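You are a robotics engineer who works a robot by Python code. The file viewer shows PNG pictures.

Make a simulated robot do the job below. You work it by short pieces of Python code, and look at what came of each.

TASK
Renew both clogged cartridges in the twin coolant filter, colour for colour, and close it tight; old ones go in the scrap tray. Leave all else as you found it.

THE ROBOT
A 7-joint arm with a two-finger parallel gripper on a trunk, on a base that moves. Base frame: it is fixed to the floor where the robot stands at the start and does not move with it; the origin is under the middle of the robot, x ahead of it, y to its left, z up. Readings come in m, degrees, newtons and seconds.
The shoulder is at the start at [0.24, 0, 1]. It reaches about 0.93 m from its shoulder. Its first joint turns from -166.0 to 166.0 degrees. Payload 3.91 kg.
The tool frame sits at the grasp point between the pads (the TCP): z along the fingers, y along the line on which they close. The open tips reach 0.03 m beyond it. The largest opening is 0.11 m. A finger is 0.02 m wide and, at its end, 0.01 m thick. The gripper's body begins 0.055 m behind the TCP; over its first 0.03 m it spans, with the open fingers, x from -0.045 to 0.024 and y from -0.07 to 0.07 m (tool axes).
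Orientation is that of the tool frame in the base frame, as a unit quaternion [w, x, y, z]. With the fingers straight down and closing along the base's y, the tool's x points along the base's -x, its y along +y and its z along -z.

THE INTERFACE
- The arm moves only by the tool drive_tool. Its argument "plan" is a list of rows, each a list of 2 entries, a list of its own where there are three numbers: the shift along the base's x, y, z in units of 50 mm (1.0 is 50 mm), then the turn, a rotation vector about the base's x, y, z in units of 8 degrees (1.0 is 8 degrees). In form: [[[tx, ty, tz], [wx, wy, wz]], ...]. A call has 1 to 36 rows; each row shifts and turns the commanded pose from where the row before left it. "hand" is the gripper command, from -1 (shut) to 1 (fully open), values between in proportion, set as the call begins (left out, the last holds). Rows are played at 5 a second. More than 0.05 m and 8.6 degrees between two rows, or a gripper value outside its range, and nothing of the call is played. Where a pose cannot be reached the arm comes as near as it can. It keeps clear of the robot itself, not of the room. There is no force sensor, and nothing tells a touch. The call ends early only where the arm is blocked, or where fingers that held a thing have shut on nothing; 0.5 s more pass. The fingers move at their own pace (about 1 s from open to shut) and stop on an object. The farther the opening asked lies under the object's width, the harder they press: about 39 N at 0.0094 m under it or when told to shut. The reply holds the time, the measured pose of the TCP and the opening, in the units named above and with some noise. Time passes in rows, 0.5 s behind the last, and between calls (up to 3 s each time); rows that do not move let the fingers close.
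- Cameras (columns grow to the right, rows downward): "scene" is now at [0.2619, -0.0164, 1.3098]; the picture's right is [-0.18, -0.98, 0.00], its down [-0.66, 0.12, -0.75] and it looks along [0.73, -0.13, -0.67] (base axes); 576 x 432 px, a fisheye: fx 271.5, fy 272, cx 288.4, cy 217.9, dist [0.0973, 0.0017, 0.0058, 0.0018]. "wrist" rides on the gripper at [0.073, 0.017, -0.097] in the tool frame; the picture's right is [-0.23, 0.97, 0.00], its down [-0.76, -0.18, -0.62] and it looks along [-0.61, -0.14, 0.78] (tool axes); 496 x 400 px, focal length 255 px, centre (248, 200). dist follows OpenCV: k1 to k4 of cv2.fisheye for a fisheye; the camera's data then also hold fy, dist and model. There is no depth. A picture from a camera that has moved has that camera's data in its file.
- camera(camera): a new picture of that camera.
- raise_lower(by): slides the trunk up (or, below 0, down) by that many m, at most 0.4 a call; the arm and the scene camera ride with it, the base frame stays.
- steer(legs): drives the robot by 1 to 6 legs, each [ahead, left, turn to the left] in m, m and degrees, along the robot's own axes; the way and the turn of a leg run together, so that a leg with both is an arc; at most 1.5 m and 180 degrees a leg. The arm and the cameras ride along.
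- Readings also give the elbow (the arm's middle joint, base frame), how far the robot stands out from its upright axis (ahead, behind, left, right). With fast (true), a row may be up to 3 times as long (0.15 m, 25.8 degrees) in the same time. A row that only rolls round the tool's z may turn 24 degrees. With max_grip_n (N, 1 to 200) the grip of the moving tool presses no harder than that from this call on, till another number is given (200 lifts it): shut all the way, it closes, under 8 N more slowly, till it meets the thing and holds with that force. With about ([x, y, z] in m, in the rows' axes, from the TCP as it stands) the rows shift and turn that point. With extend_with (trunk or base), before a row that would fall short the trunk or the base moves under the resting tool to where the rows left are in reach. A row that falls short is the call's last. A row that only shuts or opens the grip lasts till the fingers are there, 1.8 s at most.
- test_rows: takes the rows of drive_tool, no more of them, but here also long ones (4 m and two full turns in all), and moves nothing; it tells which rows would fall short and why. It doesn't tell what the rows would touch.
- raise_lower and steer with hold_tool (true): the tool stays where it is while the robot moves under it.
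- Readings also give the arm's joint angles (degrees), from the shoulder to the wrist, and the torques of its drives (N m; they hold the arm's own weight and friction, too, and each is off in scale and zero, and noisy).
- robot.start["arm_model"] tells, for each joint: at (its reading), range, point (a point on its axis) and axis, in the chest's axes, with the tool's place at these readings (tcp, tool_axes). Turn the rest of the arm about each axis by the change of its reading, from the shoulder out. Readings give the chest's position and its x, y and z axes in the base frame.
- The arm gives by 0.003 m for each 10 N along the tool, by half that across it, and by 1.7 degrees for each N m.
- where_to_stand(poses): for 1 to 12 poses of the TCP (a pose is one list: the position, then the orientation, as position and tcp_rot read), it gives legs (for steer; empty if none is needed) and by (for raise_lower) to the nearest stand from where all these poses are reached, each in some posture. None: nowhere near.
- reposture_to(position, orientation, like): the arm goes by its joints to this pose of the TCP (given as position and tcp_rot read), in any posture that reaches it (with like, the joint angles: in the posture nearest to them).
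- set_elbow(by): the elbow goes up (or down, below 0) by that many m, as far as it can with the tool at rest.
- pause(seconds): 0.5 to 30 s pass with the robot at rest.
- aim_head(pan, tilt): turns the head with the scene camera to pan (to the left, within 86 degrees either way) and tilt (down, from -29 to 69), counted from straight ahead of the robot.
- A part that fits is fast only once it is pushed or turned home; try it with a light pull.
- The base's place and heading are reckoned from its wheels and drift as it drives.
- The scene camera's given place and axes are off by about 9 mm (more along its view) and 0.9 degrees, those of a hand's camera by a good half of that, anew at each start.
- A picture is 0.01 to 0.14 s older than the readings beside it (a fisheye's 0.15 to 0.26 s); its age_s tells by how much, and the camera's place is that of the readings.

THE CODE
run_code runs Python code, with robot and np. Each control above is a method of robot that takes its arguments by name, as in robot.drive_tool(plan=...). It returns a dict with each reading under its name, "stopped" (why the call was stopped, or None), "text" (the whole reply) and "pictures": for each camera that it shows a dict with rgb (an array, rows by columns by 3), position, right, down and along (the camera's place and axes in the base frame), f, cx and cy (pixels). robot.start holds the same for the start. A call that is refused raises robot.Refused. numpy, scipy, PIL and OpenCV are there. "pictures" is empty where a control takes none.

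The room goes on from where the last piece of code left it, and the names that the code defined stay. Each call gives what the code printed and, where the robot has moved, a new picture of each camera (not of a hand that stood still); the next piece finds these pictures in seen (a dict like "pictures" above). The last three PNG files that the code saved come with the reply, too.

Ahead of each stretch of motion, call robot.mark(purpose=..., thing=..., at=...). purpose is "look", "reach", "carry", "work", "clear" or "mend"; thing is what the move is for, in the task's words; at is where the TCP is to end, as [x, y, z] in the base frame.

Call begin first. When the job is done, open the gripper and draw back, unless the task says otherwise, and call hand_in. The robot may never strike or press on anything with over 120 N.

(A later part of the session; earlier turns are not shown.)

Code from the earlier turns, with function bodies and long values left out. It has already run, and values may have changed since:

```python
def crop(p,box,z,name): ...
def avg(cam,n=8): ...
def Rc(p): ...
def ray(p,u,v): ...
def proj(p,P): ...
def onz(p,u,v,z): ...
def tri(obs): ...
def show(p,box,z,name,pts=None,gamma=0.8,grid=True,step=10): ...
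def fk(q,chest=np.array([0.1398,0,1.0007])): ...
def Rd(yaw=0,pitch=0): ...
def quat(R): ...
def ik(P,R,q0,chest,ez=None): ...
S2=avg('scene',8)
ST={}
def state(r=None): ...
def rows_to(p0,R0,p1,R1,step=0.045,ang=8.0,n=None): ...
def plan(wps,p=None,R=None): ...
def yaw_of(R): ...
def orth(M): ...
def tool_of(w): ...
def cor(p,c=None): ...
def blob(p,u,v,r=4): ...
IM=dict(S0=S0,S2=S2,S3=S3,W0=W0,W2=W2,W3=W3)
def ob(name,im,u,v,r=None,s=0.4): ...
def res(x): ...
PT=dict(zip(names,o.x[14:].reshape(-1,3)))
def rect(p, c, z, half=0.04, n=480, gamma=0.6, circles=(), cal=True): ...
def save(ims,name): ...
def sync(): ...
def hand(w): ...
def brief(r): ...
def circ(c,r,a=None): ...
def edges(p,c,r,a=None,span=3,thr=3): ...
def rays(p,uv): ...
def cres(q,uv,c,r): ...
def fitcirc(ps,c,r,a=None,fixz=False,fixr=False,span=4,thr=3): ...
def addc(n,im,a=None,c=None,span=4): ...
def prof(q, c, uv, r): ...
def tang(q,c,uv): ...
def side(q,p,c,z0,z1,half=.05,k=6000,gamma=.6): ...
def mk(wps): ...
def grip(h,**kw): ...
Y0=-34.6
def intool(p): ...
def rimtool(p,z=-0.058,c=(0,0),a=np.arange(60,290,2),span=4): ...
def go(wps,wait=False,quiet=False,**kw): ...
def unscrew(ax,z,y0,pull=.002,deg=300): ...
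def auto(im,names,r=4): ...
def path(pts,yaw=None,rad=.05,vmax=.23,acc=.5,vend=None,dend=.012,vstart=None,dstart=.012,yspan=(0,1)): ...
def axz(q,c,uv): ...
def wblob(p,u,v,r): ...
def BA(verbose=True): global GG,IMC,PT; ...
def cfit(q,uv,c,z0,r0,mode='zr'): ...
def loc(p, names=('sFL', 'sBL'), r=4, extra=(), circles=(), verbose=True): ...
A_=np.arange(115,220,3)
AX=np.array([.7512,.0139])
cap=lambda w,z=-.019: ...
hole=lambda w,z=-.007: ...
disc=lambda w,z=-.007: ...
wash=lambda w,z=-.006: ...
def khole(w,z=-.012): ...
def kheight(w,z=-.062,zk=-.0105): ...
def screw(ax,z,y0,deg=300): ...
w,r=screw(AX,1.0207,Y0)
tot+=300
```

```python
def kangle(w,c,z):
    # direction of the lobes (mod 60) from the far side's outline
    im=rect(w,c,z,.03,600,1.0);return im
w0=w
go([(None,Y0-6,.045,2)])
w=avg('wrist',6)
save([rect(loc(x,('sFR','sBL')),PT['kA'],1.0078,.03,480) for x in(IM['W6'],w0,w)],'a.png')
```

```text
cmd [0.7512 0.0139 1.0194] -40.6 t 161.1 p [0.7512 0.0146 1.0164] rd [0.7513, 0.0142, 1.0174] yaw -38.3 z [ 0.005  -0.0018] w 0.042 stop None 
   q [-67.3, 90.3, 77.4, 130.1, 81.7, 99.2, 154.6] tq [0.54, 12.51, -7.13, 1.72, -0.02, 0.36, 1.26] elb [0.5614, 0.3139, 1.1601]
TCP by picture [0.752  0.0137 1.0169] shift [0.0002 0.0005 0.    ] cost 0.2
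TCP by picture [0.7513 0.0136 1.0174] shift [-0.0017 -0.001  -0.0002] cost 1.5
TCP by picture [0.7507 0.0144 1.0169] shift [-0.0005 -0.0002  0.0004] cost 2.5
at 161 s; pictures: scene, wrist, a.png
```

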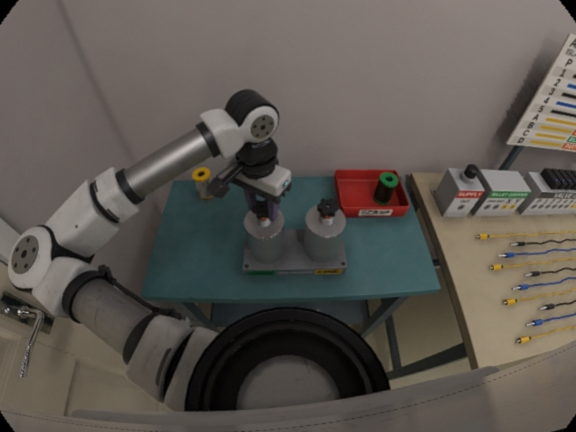

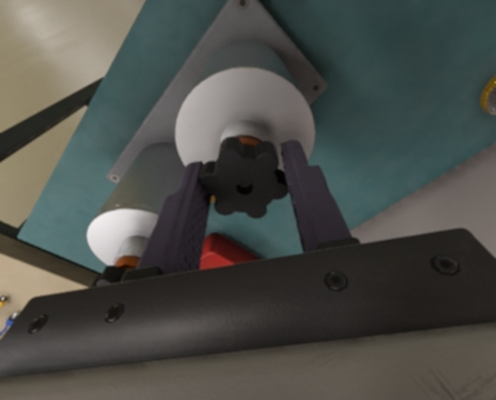

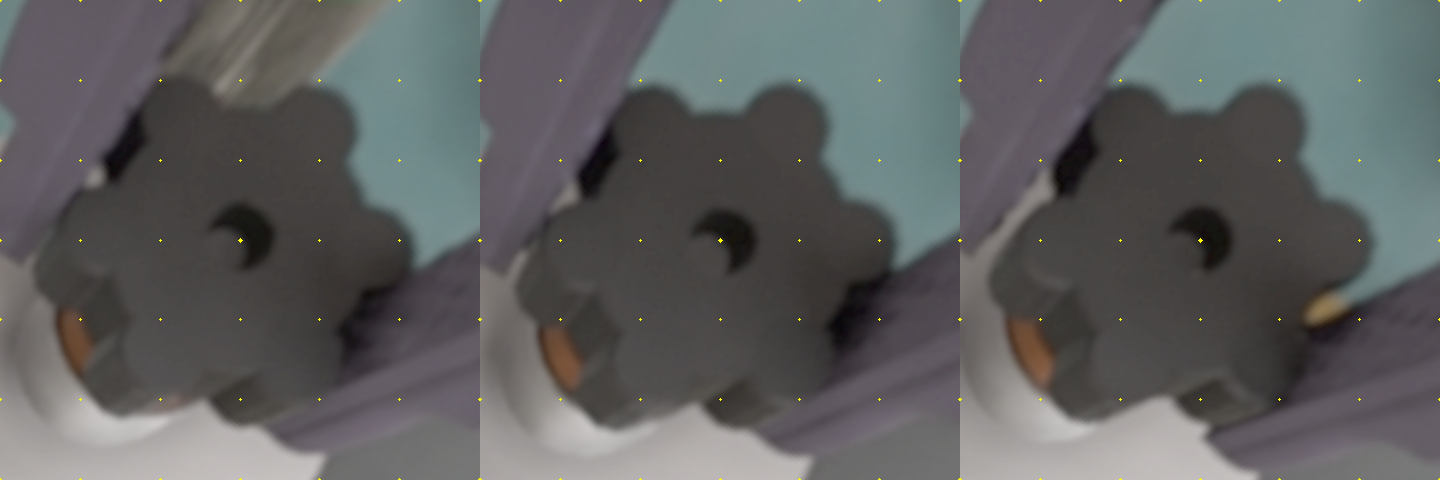

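```python
robot.mark(purpose='clear',thing='filter knob (green side)',at=[*AX,1.06])
go([(None,Y0-3),(None,None),(None,None)],hand=hand(.062),quiet=True)
BX=np.array([.7404,-.1213])
robot.mark(purpose='reach',thing='filter knob (yellow side)',at=[*BX,1.019])
go(path([[*AX,1.07],[*BX,1.07],[*BX,1.019]],yaw=Y0,rad=.025,vend=.05))
IM['W30']=w=avg('wrist',6);print(rimtool(w,z=-.058),kheight(w,-.058,-.009));S=avg('scene',6)
save([rect(w,PT['kB'],1.0078,.03,480)],'a.png')
for k,uvs in(('W16',[(438,5),(416,135)]),('W21',[(423,5),(397,200)])):print(k,[onz(cor(IM[k]),*uv,.8) for uv in uvs])
print([onz(IMC['S4'],*uv,.8) for uv in((173,181),(230,178.3),(310,176.5))])
print('floor',[onz(IMC['S0'],*uv,0) for uv in((180,312),(192,309),(402,288),(438,282))])
```

```text
cmd [ 0.7404 -0.1213  1.019 ] -34.6 t 163.8 p [ 0.7401 -0.1204  1.0158] rd [0.7413, -0.1202, 1.0179] yaw -34.6 z [-0.0007 -0.0027] w 0.0621 stop None 
   q [-46.6, 99.1, 81.8, 128.3, 77.7, 90.5, 132.0] tq [-0.31, 12.16, -6.96, -0.21, 0.07, 0.04, 0.02] elb [0.6587, 0.2317, 1.2103]
(array([ 0.0009, -0.0004, -0.0584]), 101, np.float64(0.1)) 0.0493
W16 [array([ 1.0477, -0.0122,  0.8   ]), array([ 1.0319, -0.2237,  0.8   ])]
W21 [array([ 1.0424, -0.0558,  0.8   ]), array([ 1.0309, -0.2345,  0.8   ])]
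[array([1.0699, 0.3284, 0.8   ]), array([1.0551, 0.1261, 0.8   ]), array([ 1.0331, -0.1412,  0.8   ])]
floor [array([ 1.0717,  0.4491, -0.    ]), array([1.0821, 0.3805, 0.    ]), array([ 0.9804, -0.8258,  0.    ]), array([ 0.9591, -1.0772,  0.    ])]
at 164 s; pictures: scene, wrist, a.png
```

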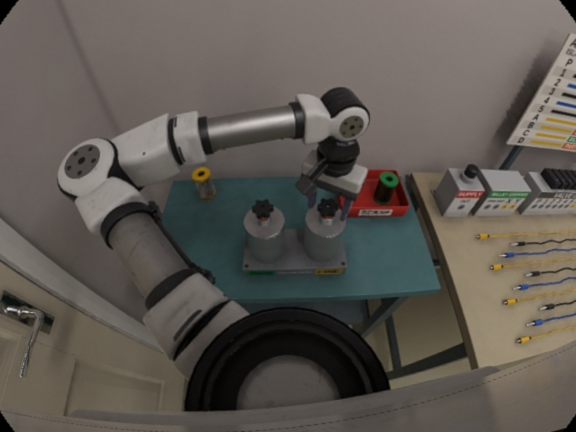

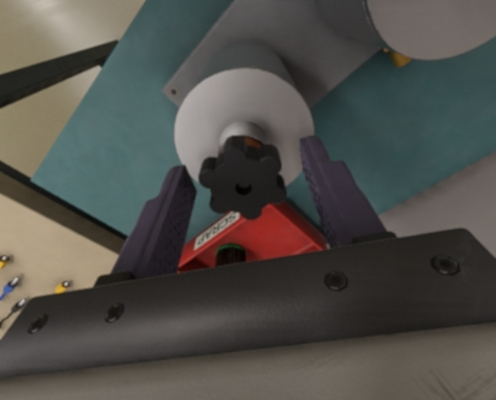

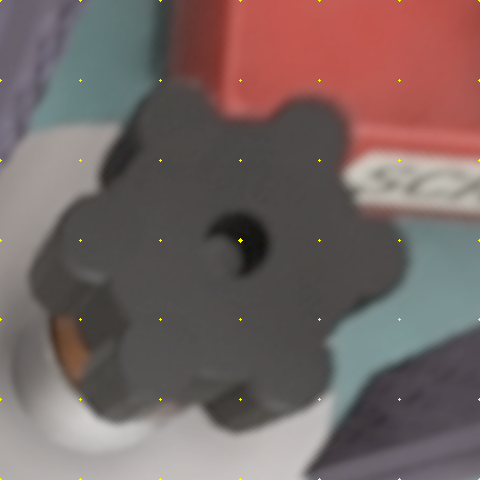

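```python
BX=np.array([.7406,-.1215])
go([([*BX,1.019],None)]+[(None,None)]*3,hand=-1)
robot.mark(purpose='work',thing='filter knob (yellow side)',at=[*BX,1.027])
go([(None,Y0+24,.045,8),([*BX,1.020],Y0+300,.045,24)],fast=True)
IM['W31']=w=avg('wrist',5);m=rimtool(w,z=-.059)[0];print(m,kheight(w,-.059,-.009))
assert kheight(w,-.059,-.009)>.0495
nB=1;last=m[2]
for i in range(4):
    w,m=unscrew(BX,1.019+nB*.00104,Y0,pull=.003 if nB>=3 else .0005);nB+=1
    d=last-m[2];last=m[2];print(nB,'rise',d,kheight(w,m[2],-.009))
    if d>.0024:break
IM['W32']=w
```

```text
cmd [ 0.7406 -0.1215  1.019 ] -34.6 t 165.2 p [ 0.7398 -0.1208  1.0156] rd [0.7411, -0.1206, 1.0178] yaw -34.6 z [-0.0017 -0.004 ] w 0.0405 stop None 
   q [-46.6, 99.0, 81.9, 128.3, 77.7, 90.5, 132.0] tq [-0.9, 12.21, -7.34, -1.59, 0.68, -0.1, 0.06] elb [0.6587, 0.2317, 1.2103]
cmd [ 0.7406 -0.1215  1.02  ] 265.4 t 168.6 p [ 0.74   -0.122   1.0183] rd [0.7407, -0.1217, 1.0174] yaw -94.5 z [-0.0041 -0.0026] w 0.0405 stop None 
   q [-47.6, 111.3, 87.5, 128.3, 71.3, 78.9, -164.9] tq [-0.77, 13.12, -7.9, -3.13, 0.66, -0.13, -0.11] elb [0.6423, 0.2232, 1.2828]
[ 0.0007 -0.0001 -0.0596] 0.0506
cmd [ 0.7406 -0.1215  1.0216] 265.4 t 176.2 p [ 0.74   -0.122   1.0188] rd [0.7393, -0.121, 1.0185] yaw -94.5 z [-0.0037 -0.0027] w 0.0404 stop None 
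   q [-47.7, 113.0, 87.9, 128.2, 70.1, 77.5, -164.3] tq [-0.01, 13.17, -7.21, -3.47, 0.57, -0.09, -0.09] elb [0.6402, 0.2212, 1.2895]
rim (array([ 0.0002, -0.0001, -0.0612]), 107, np.float64(0.21))
2 rise 0.0015784022432378461 0.052
cmd [ 0.7406 -0.1215  1.0226] 265.4 t 183.8 p [ 0.7405 -0.1217  1.0214] rd [0.74, -0.1223, 1.0218] yaw -94.5 z [ 0.0004 -0.001 ] w 0.0402 stop None 
   q [-47.7, 110.7, 86.6, 128.3, 71.5, 79.8, -165.2] tq [-0.02, 12.65, -6.66, -2.97, 0.56, -0.05, -0.09] elb [0.6391, 0.2228, 1.2803]
rim (array([ 0.0003, -0.0004, -0.0627]), 103, np.float64(0.23))
3 rise 0.0014739302166844534 0.0525
cmd [ 0.7406 -0.1215  1.0262] 265.4 t 191.4 p [ 0.7387 -0.123   1.021 ] rd [0.7401, -0.1223, 1.0213] yaw -94.6 z [-0.0044 -0.0025] w 0.0403 stop None 
   q [-47.8, 112.4, 87.3, 128.2, 70.3, 78.4, -164.3] tq [-0.57, 13.67, -9.33, -3.67, 0.69, -0.13, -0.03] elb [0.6412, 0.2228, 1.287]
rim (array([ 0.0005, -0.0001, -0.0627]), 106, np.float64(0.21))
4 rise 7.434083079717324e-05 0.0539
cmd [ 0.7406 -0.1215  1.0272] 265.4 t 199.1 p [ 0.7418 -0.121   1.023 ] rd [0.7396, -0.1206, 1.0251] yaw -94.3 z [-0.0025 -0.0028] w 0.0403 stop None 
   q [-48.0, 112.6, 87.0, 128.0, 69.9, 78.4, -164.3] tq [0.2, 11.9, -6.7, -1.91, 0.11, 0.13, 0.0] elb [0.6363, 0.223, 1.2893]
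rim (array([ 0.0006, -0.0008, -0.0661]), 107, np.float64(0.21))
5 rise 0.0033515316103055193 0.0568
at 199 s; pictures: scene, wrist
```

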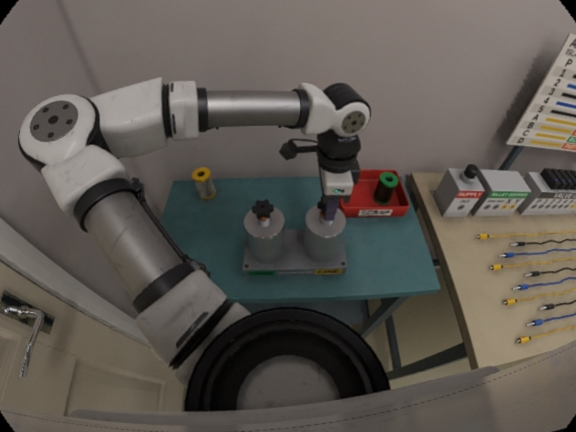

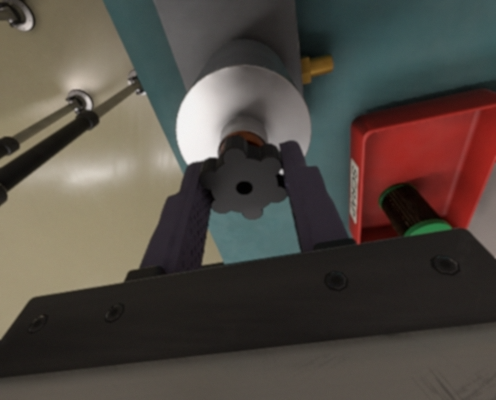

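```python
KB=np.array([.69,-.35]);BB=np.array([.765,-.27])
robot.mark(purpose='carry',thing='filter knob (yellow side)',at=[*KB,.833])
wp=path([[*BX,1.08],[*KB,1.06],[*KB,.87]],yaw=175.4,rad=[.025,.09],vstart=.035,dstart=.012,yspan=(.15,.95))
print(robot.test_rows(plan=mk(wp)[0])['text'],len(wp))
go(wp)
w=avg('wrist',5);print(khole(w,-.009))
```

```text
every row is in reach 14
cmd [ 0.69 -0.35  0.87] 175.4 t 202.3 p [ 0.6894 -0.3501  0.8669] rd [0.6901, -0.3502, 0.8679] yaw 175.6 z [-0.001   0.0008] w 0.0403 stop None 
   q [-5.1, 94.4, 103.3, 111.3, 90.7, 75.9, -101.4] tq [-0.03, 15.06, -7.71, 0.85, 0.03, 0.06, -0.05] elb [0.7529, -0.0042, 1.1574]
(array([ 0.0003, -0.0003, -0.009 ]), array([243.83, 187.27]))
at 202 s; pictures: scene, wrist
```

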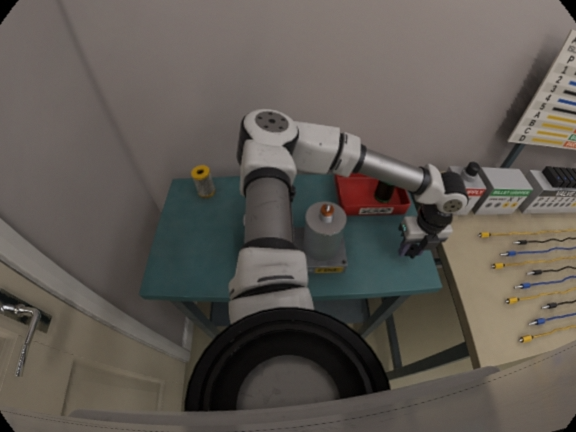

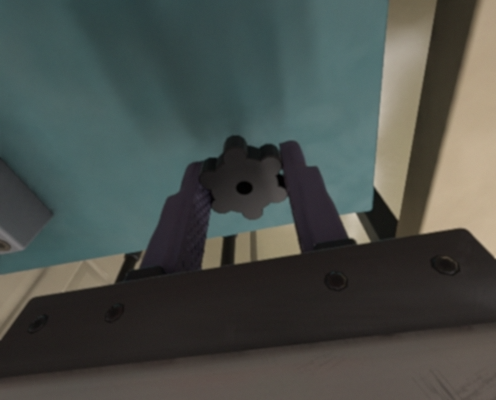

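```python
r=ST['r'];print(r['chest position'],r['chest axes'],r['robot x, y, heading'])
go(path([[*KB,.833]],vend=.025))
robot.mark(purpose='clear',thing='filter knob (yellow side)',at=[*KB,.87])
grip(hand(.058));w=avg('wrist',4);print(khole(w,-.0105))
BX=np.array([.7403,-.1213])
robot.mark(purpose='reach',thing='filter bowl (yellow side)',at=[*BX,.995])
go(path([[*KB,1.06],[*BX,1.065],[*BX,.9955]],yaw=85.4,rad=[.09,.02],vend=.04,yspan=(.15,.85)))
IM['W33']=w=avg('wrist',6);print(rimtool(w,z=-.034,a=np.arange(110,250,2)))
r=ST['r'];print(r['chest position'],r['chest axes'],r['robot x, y, heading'])
print(proj(cor(w),np.array([PT['sFR'],PT['sBR']])))
show(w,(130,0,370,260),4,'b.png',gamma=.6)
```

```text
[0.2911, -0.0012, 1.1407] [[1.0, -0.0022, 0.0], [0.0022, 1.0, 0.0], [0.0, 0.0, 1.0]] [0.1527, 0.0013, -0.3]
cmd [ 0.69  -0.35   0.833] 175.4 t 203.7 p [ 0.6906 -0.3499  0.83  ] rd [0.6913, -0.3504, 0.8307] yaw 175.7 z [-0.0004  0.0001] w 0.0403 stop None 
   q [-4.2, 91.6, 107.0, 109.8, 94.3, 73.4, -101.6] tq [0.4, 15.27, -7.84, 1.33, 0.1, 0.04, -0.01] elb [0.7509, -0.0072, 1.1412]
t 204.4 p [ 0.6906 -0.35    0.83  ] rd [0.6913, -0.3505, 0.8306] yaw 175.7 z [-0.0004 -0.0001] w 0.0582 stop None 
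   q [-4.2, 91.6, 107.0, 109.8, 94.3, 73.4, -101.6] tq [0.06, 15.85, -7.83, 1.54, 0.04, 0.11, -0.04] elb [0.7509, -0.0072, 1.1412]
(array([-0.0003, -0.0001, -0.0105]), array([243.99, 184.44]))
cmd [ 0.7403 -0.1213  0.9955] 85.4 t 208.0 p [ 0.7388 -0.1205  0.9916] rd [0.7387, -0.1215, 0.9932] yaw 85.4 z [-0.0052 -0.0031] w 0.0582 stop None 
   q [-46.2, 94.3, 83.5, 129.2, 82.4, 92.2, 10.9] tq [-0.4, 12.65, -6.96, 0.0, 0.08, 0.02, 0.0] elb [0.6658, 0.2347, 1.1791]
(array([ 0.001 , -0.0011, -0.035 ]), 69, np.float64(0.09))
[0.2902, -0.0003, 1.1495] [[1.0, -0.0022, 0.0], [0.0022, 1.0, 0.0], [0.0, 0.0, 1.0]] [0.1527, 0.0013, -0.3]
[[287.0362  19.0823]
 [169.3406  52.668 ]]
at 208 s; pictures: scene, wrist, b.png
```

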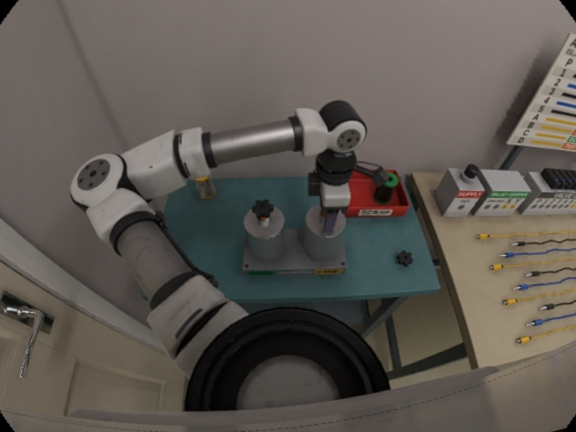

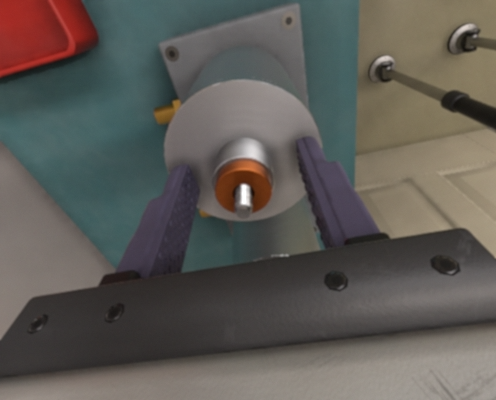

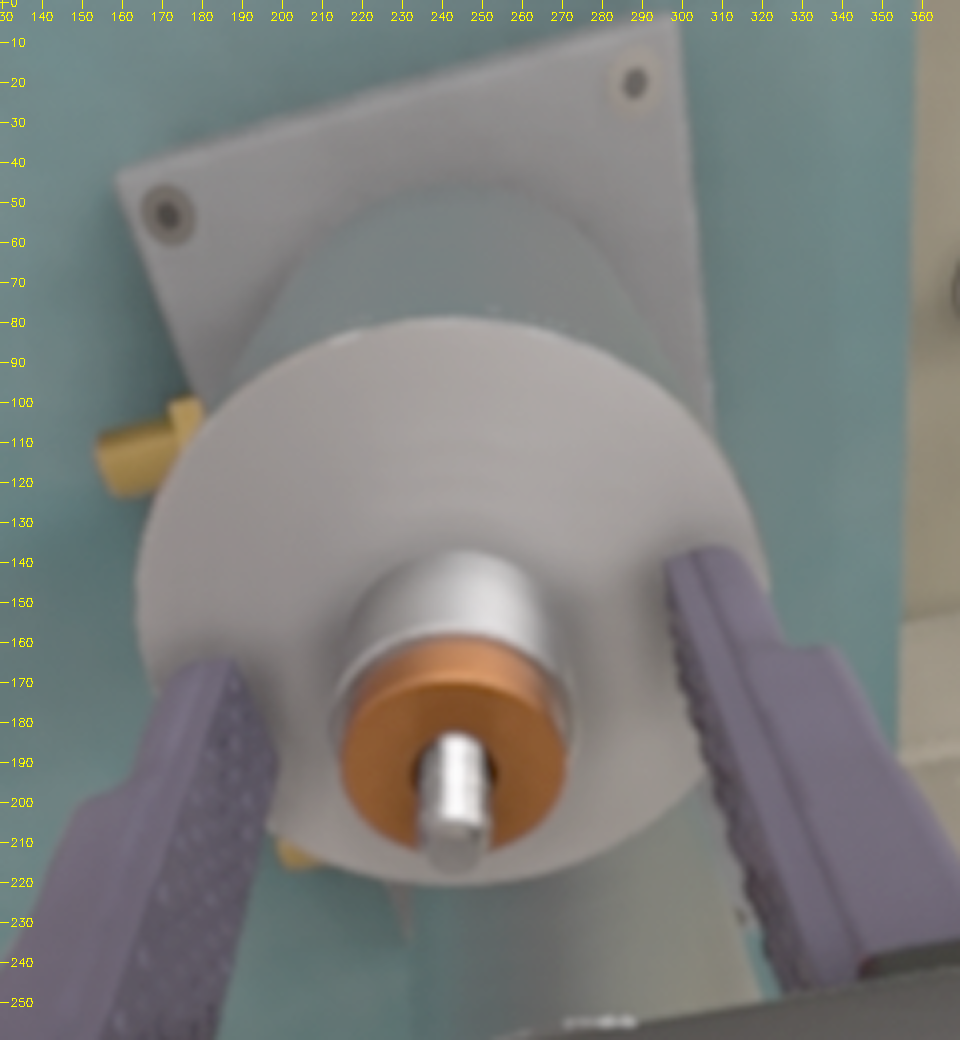

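```python
auto('W33',['sFR','sBR']);auto('W30',['sFR'])
G0={'rimA':[*PT['rimA'],.045],'rimB':[*PT['rimB'],.045],'G':[*PT['G'],.0277]}
addc('rimB','W33',np.arange(190,330,4));addc('rimB','W30',np.arange(40,250,4))
BA(False);print({k:PT[k] for k in('rimB','sFR','sBR','rodA')})
SB=('sFR','sBR');s=loc(w,SB)
BXg=BX+[.0007,.0007]
go([([*BXg,.9955],None)]+[(None,None)]*4,hand=-1)
IM['W34']=w=avg('wrist',5);s=loc(w,SB);print(rimtool(w,z=-.034,a=np.arange(110,250,2)))
robot.mark(purpose='carry',thing='filter bowl (yellow side)',at=[*BB,.955])
go(path([[*(BX+[.0003,.0003]),1.182]],vstart=.025,dstart=.04,vmax=.14,acc=.3))
IM['W35']=w=avg('wrist',5);s=loc(w,SB,r=3);print(wash(w),rimtool(w,z=-.034,a=np.arange(110,250,2)));S=avg('scene',6)
show(w,(130,0,370,260),3.5,'b.png',gamma=.6);show(S,(240,120,440,290),5,'a.png',gamma=.6)
```

```text
W33 sFR 287.0 19.1 [288.29  20.48]
W33 sBR 169.3 52.7 [171.5   53.55]
W30 sFR 173.1 91.9 [173.3   91.57]
rimB W33 [ 0.7393 -0.1212  0.9593  0.044 ] 35 0.1
rimB W30 [ 0.7399 -0.1207  0.9593  0.0444] 49 0.11
cw [0.001  0.0005 0.003  0.0094 0.0057 0.0104] 
cs [-0.0029  0.0017 -0.0022  0.0082  0.0055  0.0135] g [0.0096 0.0283 0.0449 0.0278] cost 70.83016696726759
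{'rimB': array([ 0.7402, -0.1211,  0.9591]), 'sFR': array([ 0.6861, -0.1686,  0.8404]), 'sBR': array([ 0.7854, -0.1768,  0.8404]), 'rodA': array([0.7509, 0.0141, 1.0029])}
TCP by picture [ 0.7394 -0.1215  0.9924] shift [ 0.0006 -0.001   0.0009] cost 1.1
cmd [ 0.741  -0.1206  0.9955] 85.4 t 209.5 p [ 0.7407 -0.1209  0.9933] rd [0.7396, -0.1198, 0.9936] yaw 85.5 z [-0.0031 -0.0037] w 0.0316 stop None 
   q [-46.2, 94.3, 83.5, 129.0, 82.4, 92.2, 11.1] tq [0.04, 12.9, -7.37, -0.19, 0.21, 0.03, -0.04] elb [0.6658, 0.2347, 1.1791]
TCP by picture [ 0.74   -0.1214  0.9928] shift [-0.0007 -0.0005 -0.0004] cost 0.7
(array([ 0.0009, -0.0005, -0.0352]), 70, np.float64(0.09))
cmd [ 0.7406 -0.121   1.182 ] 85.4 t 213.1 p [ 0.7397 -0.1211  1.1801] rd [0.741, -0.121, 1.1807] yaw 85.5 z [-0.0003  0.0039] w 0.0316 stop None 
   q [-45.6, 110.3, 63.5, 116.3, 59.4, 102.9, 15.4] tq [0.4, 13.13, -7.82, -3.67, 0.09, 0.11, -0.01] elb [0.6448, 0.2137, 1.2905]
TCP by picture [ 0.7408 -0.1222  1.18  ] shift [ 0.001  -0.0011 -0.0001] cost 1.5
[ 0.0003  0.     -0.006   0.0043] (array([ 0.0009, -0.0005, -0.0352]), 69, np.float64(0.09))
at 213 s; pictures: scene, wrist, b.png, a.png
```

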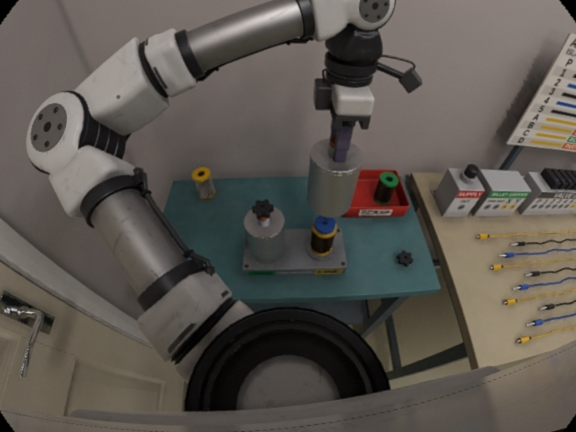

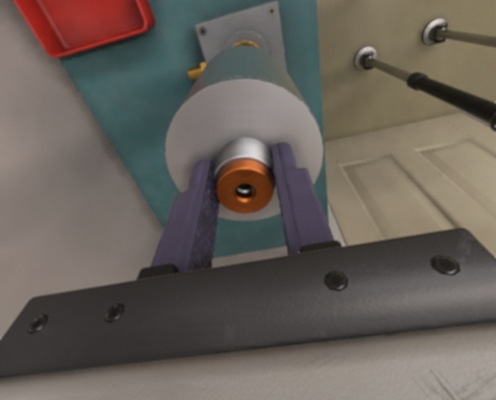

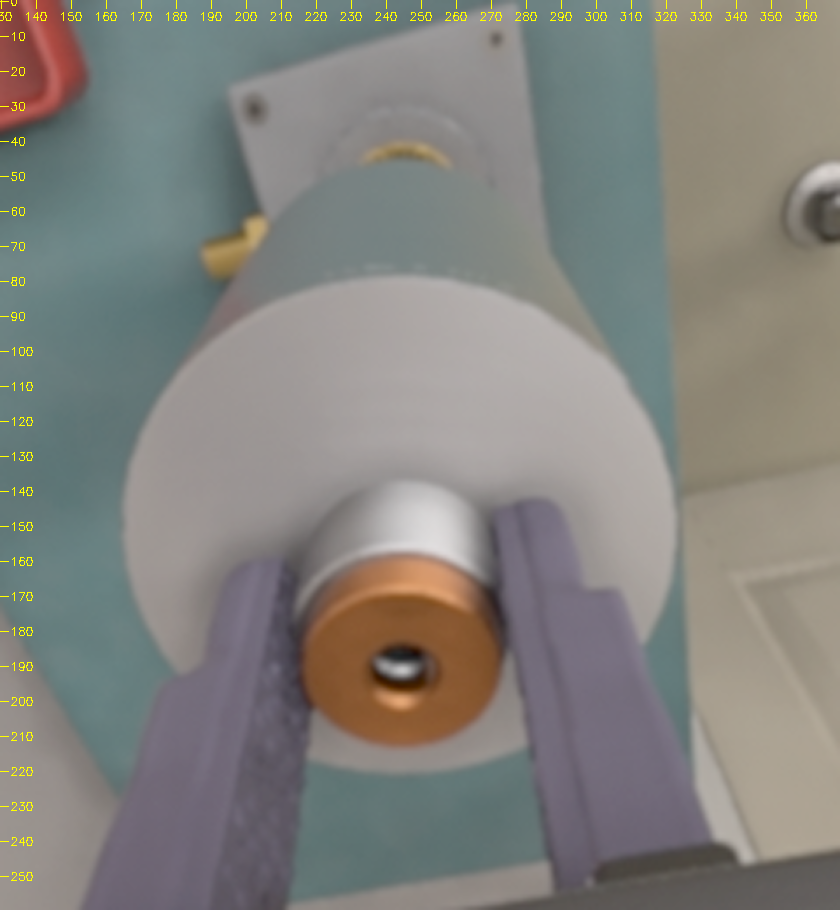

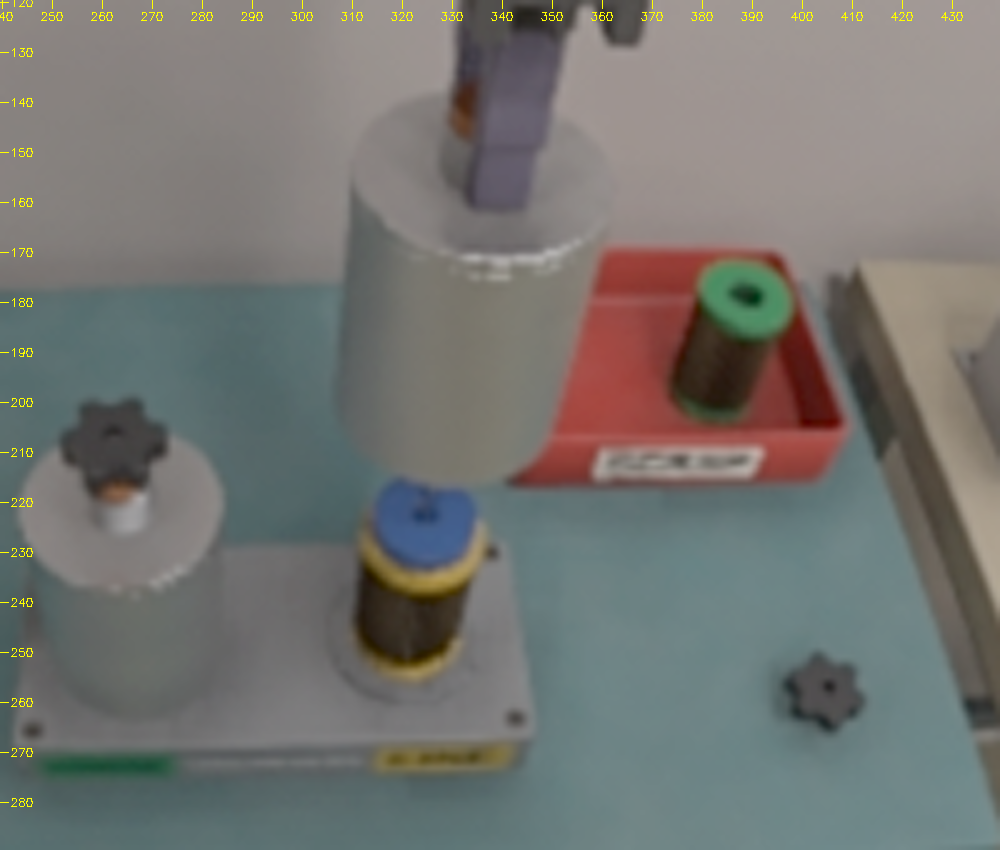

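```python
IM['S6']=S;P,R=ST['p'].copy(),ST['R'].copy()
pts=np.array([P+R@np.array([x,y,z]) for x in(-.045,-.06,-.075) for y in(-.02,.02) for z in(-.06,-.08,-.10,-.12)]+list(circ(P+[0,0,.205],.05,np.arange(0,360,15))))
show(cor(S),(290,0,430,150),6,'a.png',gamma=.6,pts=pts)
go(path([[*BB,1.182],[*BB,.9548]],rad=.07,vmax=.18,acc=.3,vend=.02))
w=avg('wrist',4);print(rimtool(w,z=-.034,a=np.arange(110,250,2)))
```

```text
cmd [ 0.765  -0.27    0.9548] 85.4 t 216.6 p [ 0.766  -0.271   0.9545] rd [0.7659, -0.27, 0.954] yaw 85.4 z [0.001  0.0012] w 0.0316 stop None 
   q [-20.0, 100.7, 95.8, 112.0, 82.1, 80.9, 3.7] tq [0.54, 15.87, -9.51, 0.19, -0.02, 0.07, -0.07] elb [0.7368, 0.0881, 1.2128]
(array([ 0.001 , -0.0005, -0.0353]), 68, np.float64(0.15))
at 217 s; pictures: scene, wrist, a.png
```

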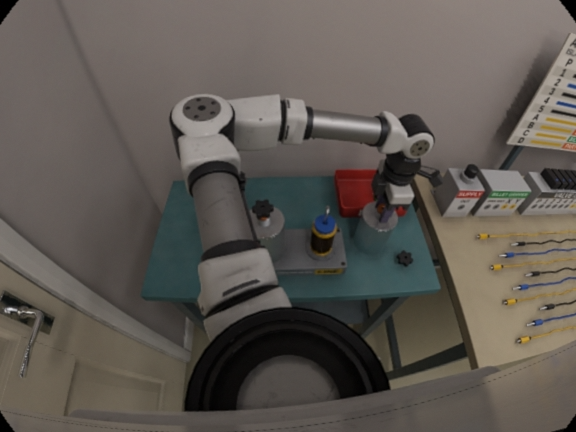

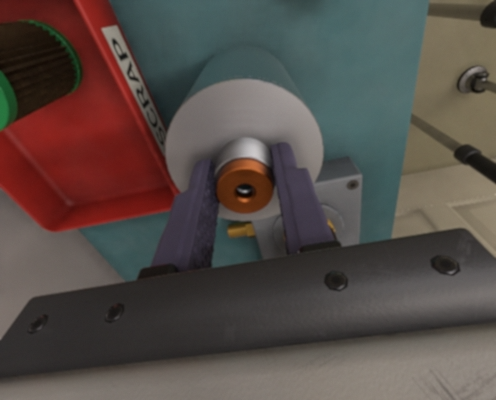

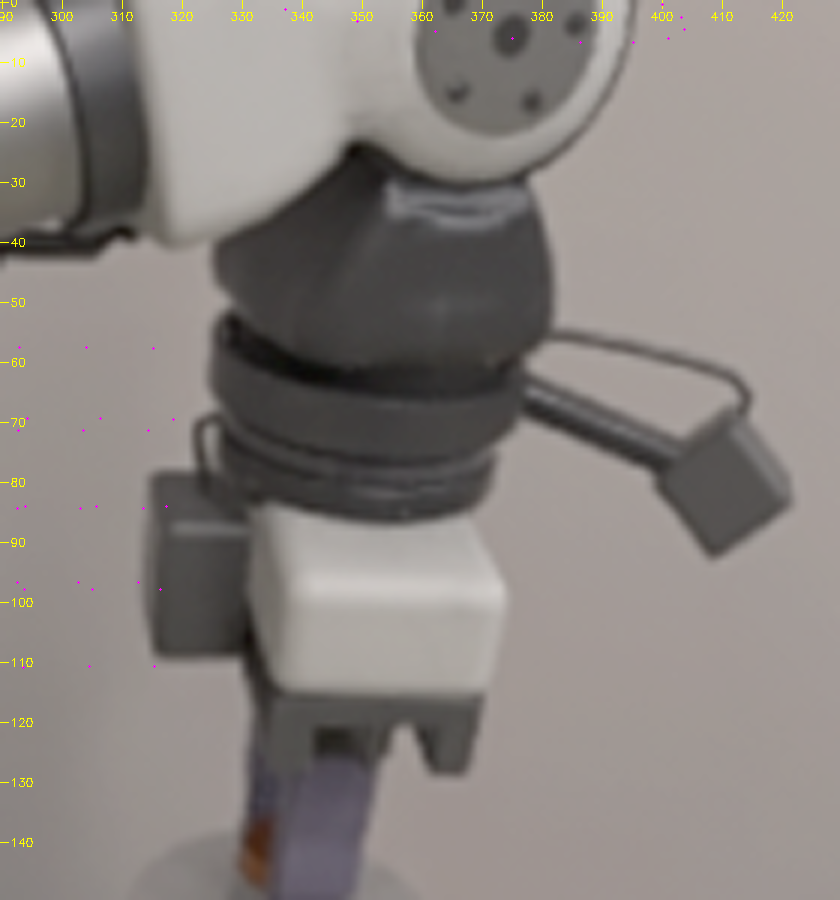

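```python
go([([*BB,.9530],None)])
robot.mark(purpose='clear',thing='filter bowl (yellow side)',at=[*BB,1.0])
grip(hand(.074));IM['W36']=w=avg('wrist',4);print(rimtool(w,z=-.034,a=np.arange(110,250,2)))
robot.mark(purpose='reach',thing='blue disc on the old yellow cartridge',at=[*BX,.968])
YB=20.
go(path([[*BB,1.062],[*BX,1.062],[*BX,.971]],yaw=YB,rad=[.06,.025],vend=.04,yspan=(.15,.8)))
IM['W37']=w=avg('wrist',6);print(proj(cor(w),np.array([PT['sFR'],PT['sBR']])));s=loc(w,('sFR',),r=5)
print('disc',fitcirc([intool(w)],[0,0,-.023],.0238,np.arange(-80,60,4),fixz=True,fixr=True)[0::2])
show(w,(130,0,370,260),4,'b.png',gamma=.6)
```

```text
cmd [ 0.765 -0.27   0.953] 85.4 t 217.0 p [ 0.7657 -0.271   0.9545] rd [0.7656, -0.27, 0.954] yaw 85.4 z [ 0.0003 -0.0002] w 0.0316 stop None 
   q [-20.0, 100.6, 95.8, 112.0, 82.2, 80.8, 3.7] tq [0.41, 14.07, -7.47, 0.27, 0.16, -0.27, -0.05] elb [0.7368, 0.0881, 1.2128]
t 218.0 p [ 0.766  -0.2692  0.9521] rd [0.7643, -0.2697, 0.9515] yaw 85.4 z [-0.0048 -0.0015] w 0.0743 stop None 
   q [-20.2, 100.4, 95.9, 112.0, 82.3, 80.5, 3.8] tq [0.05, 15.66, -7.86, 0.12, 0.03, 0.1, -0.04] elb [0.7355, 0.0885, 1.2085]
(array([ 0.001 , -0.0006, -0.0319]), 64, np.float64(0.14))
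cmd [ 0.7403 -0.1213  0.971 ] 20.0 t 220.9 p [ 0.7409 -0.122   0.9686] rd [0.741, -0.1207, 0.9691] yaw 20.0 z [-0.0015 -0.0023] w 0.0743 stop None 
   q [-46.1, 94.0, 87.5, 129.5, 85.3, 89.3, 76.4] tq [-0.57, 12.67, -6.87, 0.94, 0.09, 0.01, -0.04] elb [0.6687, 0.234, 1.1743]
[[188.6883  24.1396]
 [182.7076 148.0811]]
TCP by picture [ 0.7398 -0.1211  0.9684] shift [-0.0011  0.0009 -0.0002] cost 0.9
disc (array([ 0.0001,  0.0002, -0.023 ,  0.0238]), np.float64(0.12646137903327367))
at 221 s; pictures: scene, wrist, b.png
```

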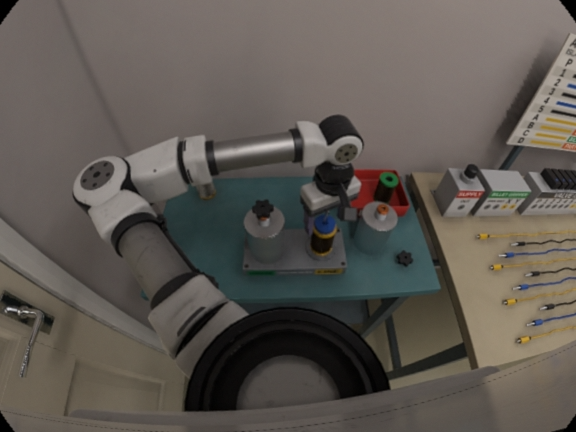

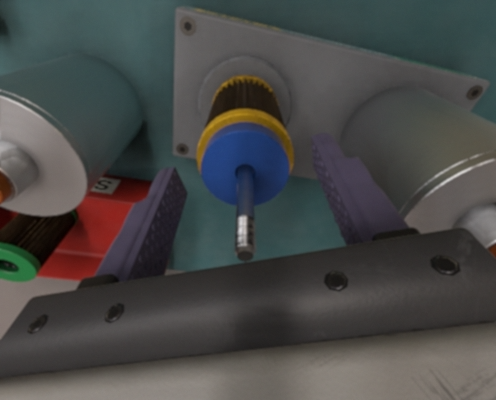

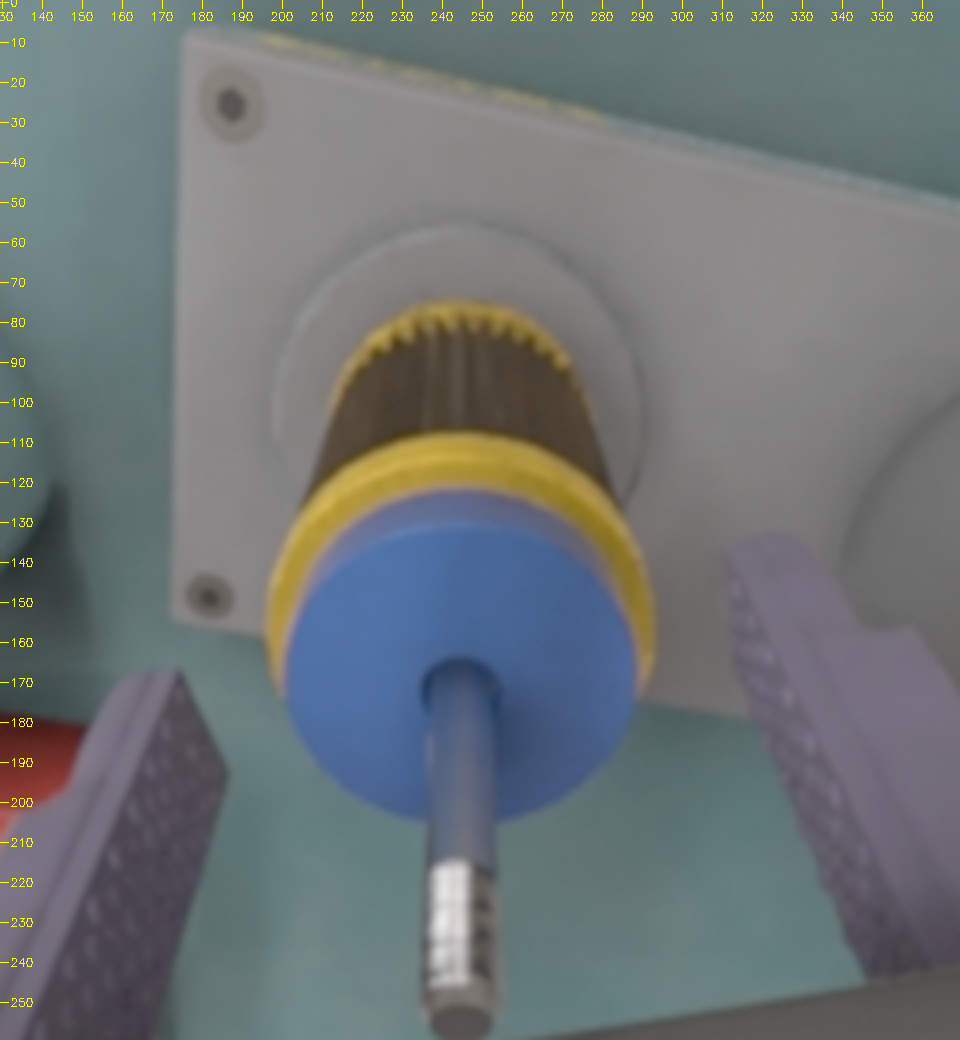

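```python
r=go([([*(BX+[0,.0003]),.9685],None)]+[(None,None)]*4,hand=-1)
assert .044<r['grip_width']<.050
IM['W38']=avg('wrist',5)
YX=np.array([.995,.1978])
robot.mark(purpose='carry',thing='blue disc (yellow side)',at=[*YX,.923])
wp=path([[*BX,1.085],[*YX,1.075],[*YX,1.015]],rad=[.025,.05],vstart=.06,dstart=.06)
t=robot.test_rows(plan=mk(wp+[([*YX,.905],None)])[0])['text'];print(t);assert 'every row' in t
go(wp)
IM['W39']=w=avg('wrist',6);T=intool(w);S=avg('scene',6)
z=.8894-ST['p'][2]
print('hole',fitcirc([T],[0,0,z],.0118,fixz=True,span=5)[0::2])
show(w,(130,0,370,260),4,'b.png',gamma=.6)
```

```text
cmd [ 0.7403 -0.121   0.9685] 20.0 t 222.0 p [ 0.7408 -0.1211  0.9664] rd [0.7404, -0.1213, 0.9655] yaw 20.1 z [-0.0004  0.0005] w 0.0468 stop None 
   q [-46.2, 93.8, 87.9, 129.5, 85.6, 89.2, 76.4] tq [-0.14, 12.78, -7.16, 0.78, 0.05, 0.07, -0.01] elb [0.6662, 0.2313, 1.1765]
every row is in reach
cmd [0.995  0.1978 1.015 ] 20.0 t 226.1 p [0.9945 0.198  1.0134] rd [0.9933, 0.1992, 1.0123] yaw 20.0 z [-0.0018  0.0009] w 0.0468 stop None 
   q [-51.9, 94.4, 85.5, 66.8, 87.7, 96.0, 144.7] tq [0.07, 21.36, -7.28, 1.27, 0.1, 0.03, -0.06] elb [0.6422, 0.2597, 1.178]
hole (array([ 0.0054, -0.0024, -0.124 ,  0.0112]), np.float64(0.08051192482540803))
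at 226 s; pictures: scene, wrist, b.png
```

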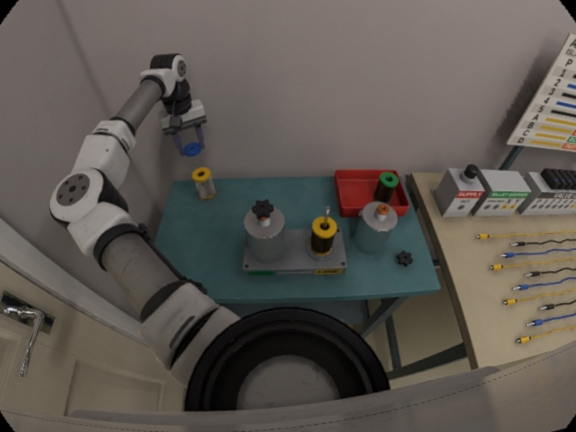

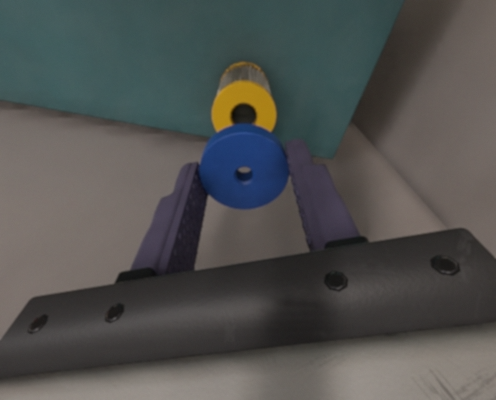

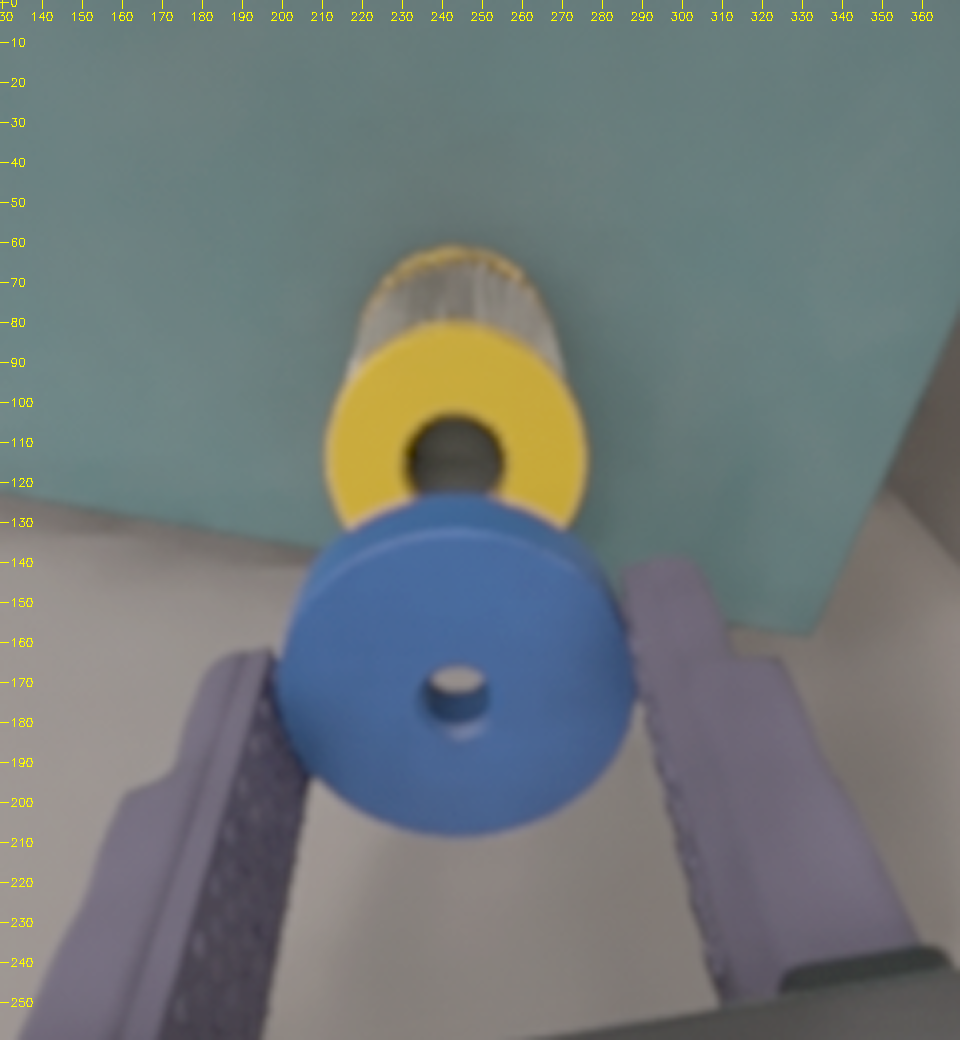

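```python
q=cor(w);print('table edge',onz(q,130,122,.8),onz(q,331,158,.8))
d1=ray(q,420,194);d2=ray(cor(S2),130,160);t=np.linalg.solve(np.c_[d1[:2],-d2[:2]],(cor(S2)['position']-q['position'])[:2]);print('room corner',q['position']+d1*t[0])
YX=np.array([1.0006,.1976]);YY=8.
go(path([[*YX,.928]],yaw=YY,vend=.04))
IM['W40']=w=avg('wrist',6)
z=.8894-(ST['p'][2]+ST['r']['position'][2])/2;print(z)
for k,zz in(('W38',-.0317),('W40',z)):
    T=intool(IM[k]);print(k,fitcirc([T],[0,0,zz-.008],.0278,A_,fixr=True,fixz=True,span=3)[0::2],fitcirc([T],[0,0,zz-.088],.0278,A_,fixr=True,fixz=True,span=2)[0::2])
show(w,(160,50,340,250),4,'b.png',gamma=.6)
```

```text
table edge [1.0547 0.0629 0.8   ] [1.0762 0.3259 0.8   ]
room corner [1.1138 0.4696 0.8117]
cmd [1.0006 0.1976 0.928 ] 8.0 t 227.8 p [1.0014 0.1984 0.9251] rd [1.0005, 0.1984, 0.9264] yaw 7.9 z [ 0.0027 -0.0018] w 0.0468 stop None 
   q [-51.3, 88.1, 90.0, 66.1, 91.7, 89.1, 157.1] tq [-0.23, 22.83, -7.85, 1.21, -0.03, 0.14, -0.02] elb [0.6422, 0.2558, 1.1362]
-0.03635906879532014
W38 (array([-0.0002, -0.0001, -0.0397,  0.0278]), np.float64(0.08801987335056695)) (array([-0.0001, -0.0001, -0.1197,  0.0278]), np.float64(0.10254515833004256))
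W40 (array([-0.0005,  0.0009, -0.0444,  0.0278]), np.float64(0.19043581685092437)) (array([-0.001 ,  0.001 , -0.1244,  0.0278]), np.float64(0.17369721445043146))
at 228 s; pictures: scene, wrist, b.png
```

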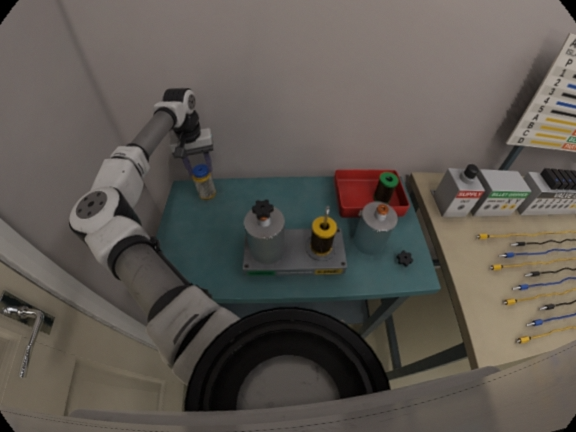

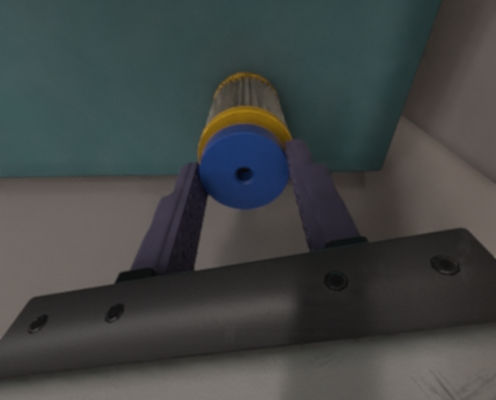

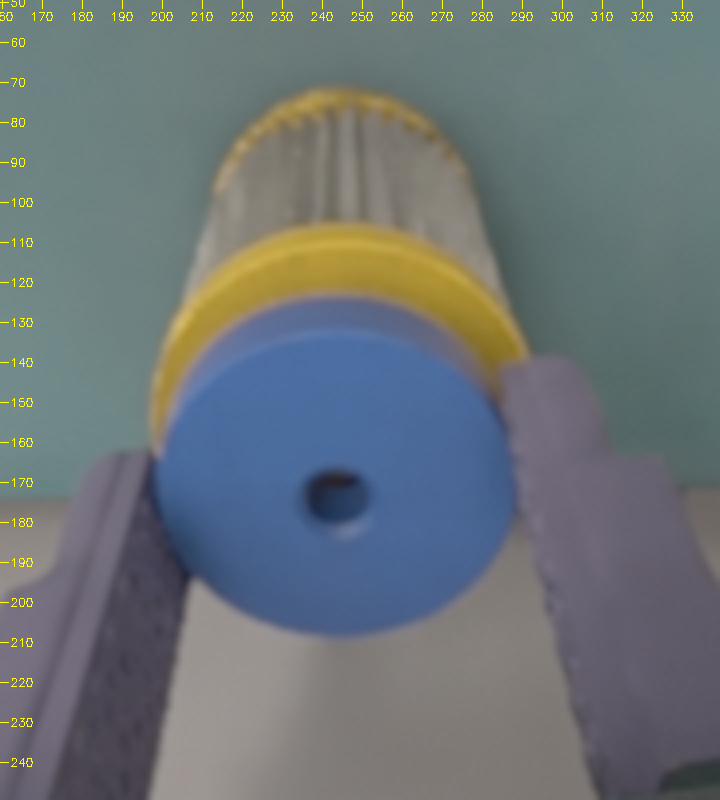

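```python
YX=YX+[-.0004,.001]
go([([*YX,.9232],None,.0027)])
robot.mark(purpose='clear',thing='blue disc (yellow side)',at=[*YX,.96])
grip(hand(.078))
IM['W41']=w=avg('wrist',5);T=intool(w)
print(fitcirc([T],[0,0,-.0397],.0278,A_,fixr=True,fixz=True,span=3)[0],fitcirc([T],[0,0,-.02],.0238,np.arange(-80,60,4),fixz=True,fixr=True)[0])
show(w,(160,50,340,250),4,'a.png',gamma=.6)
robot.mark(purpose='reach',thing='clogged yellow cartridge',at=[*BX,.955])
BX=np.array([.7404,-.1211])
go(path([[*YX,1.075],[*BX,1.075],[*BX,.9555]],yaw=YB,rad=[.09,.025],vend=.04))
IM['W42']=w=avg('wrist',6);s=loc(w,('sFR',),r=5);print(cap(w))
show(w,(150,50,350,290),4,'b.png',gamma=.6)
```

```text
cmd [1.0002 0.1986 0.9232] 8.0 t 228.5 p [1.0002 0.1995 0.9215] rd [0.9995, 0.2014, 0.9211] yaw 7.9 z [ 0.0018 -0.0009] w 0.0468 stop None 
   q [-51.5, 87.7, 90.2, 66.2, 91.9, 88.8, 157.2] tq [0.19, 21.63, -7.22, 1.32, 0.03, 0.13, 0.0] elb [0.6421, 0.2575, 1.1364]
t 229.5 p [1.0002 0.1995 0.9215] rd [0.9995, 0.2014, 0.9212] yaw 7.9 z [ 0.0018 -0.0008] w 0.0779 stop None 
   q [-51.5, 87.7, 90.2, 66.2, 91.9, 88.8, 157.2] tq [0.07, 21.37, -7.18, 1.58, 0.06, 0.11, -0.02] elb [0.6421, 0.2575, 1.1364]
[ 0.0001 -0.0012 -0.0397  0.0278] [-0.0004 -0.0001 -0.02    0.0238]
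cmd [ 0.7404 -0.1211  0.9555] 20.0 t 233.6 p [ 0.7394 -0.1215  0.9541] rd [0.7394, -0.1208, 0.9541] yaw 20.2 z [-0.002   0.0007] w 0.0779 stop None 
   q [-46.1, 96.2, 91.1, 129.6, 85.8, 85.3, 76.4] tq [0.02, 12.95, -7.39, 0.66, -0.04, 0.07, -0.02] elb [0.6645, 0.2314, 1.1866]
TCP by picture [ 0.7398 -0.1206  0.954 ] shift [ 0.0003  0.0009 -0.0001] cost 0.4
[-0.001  -0.0001 -0.019   0.0111]
at 234 s; pictures: scene, wrist, a.png, b.png
```

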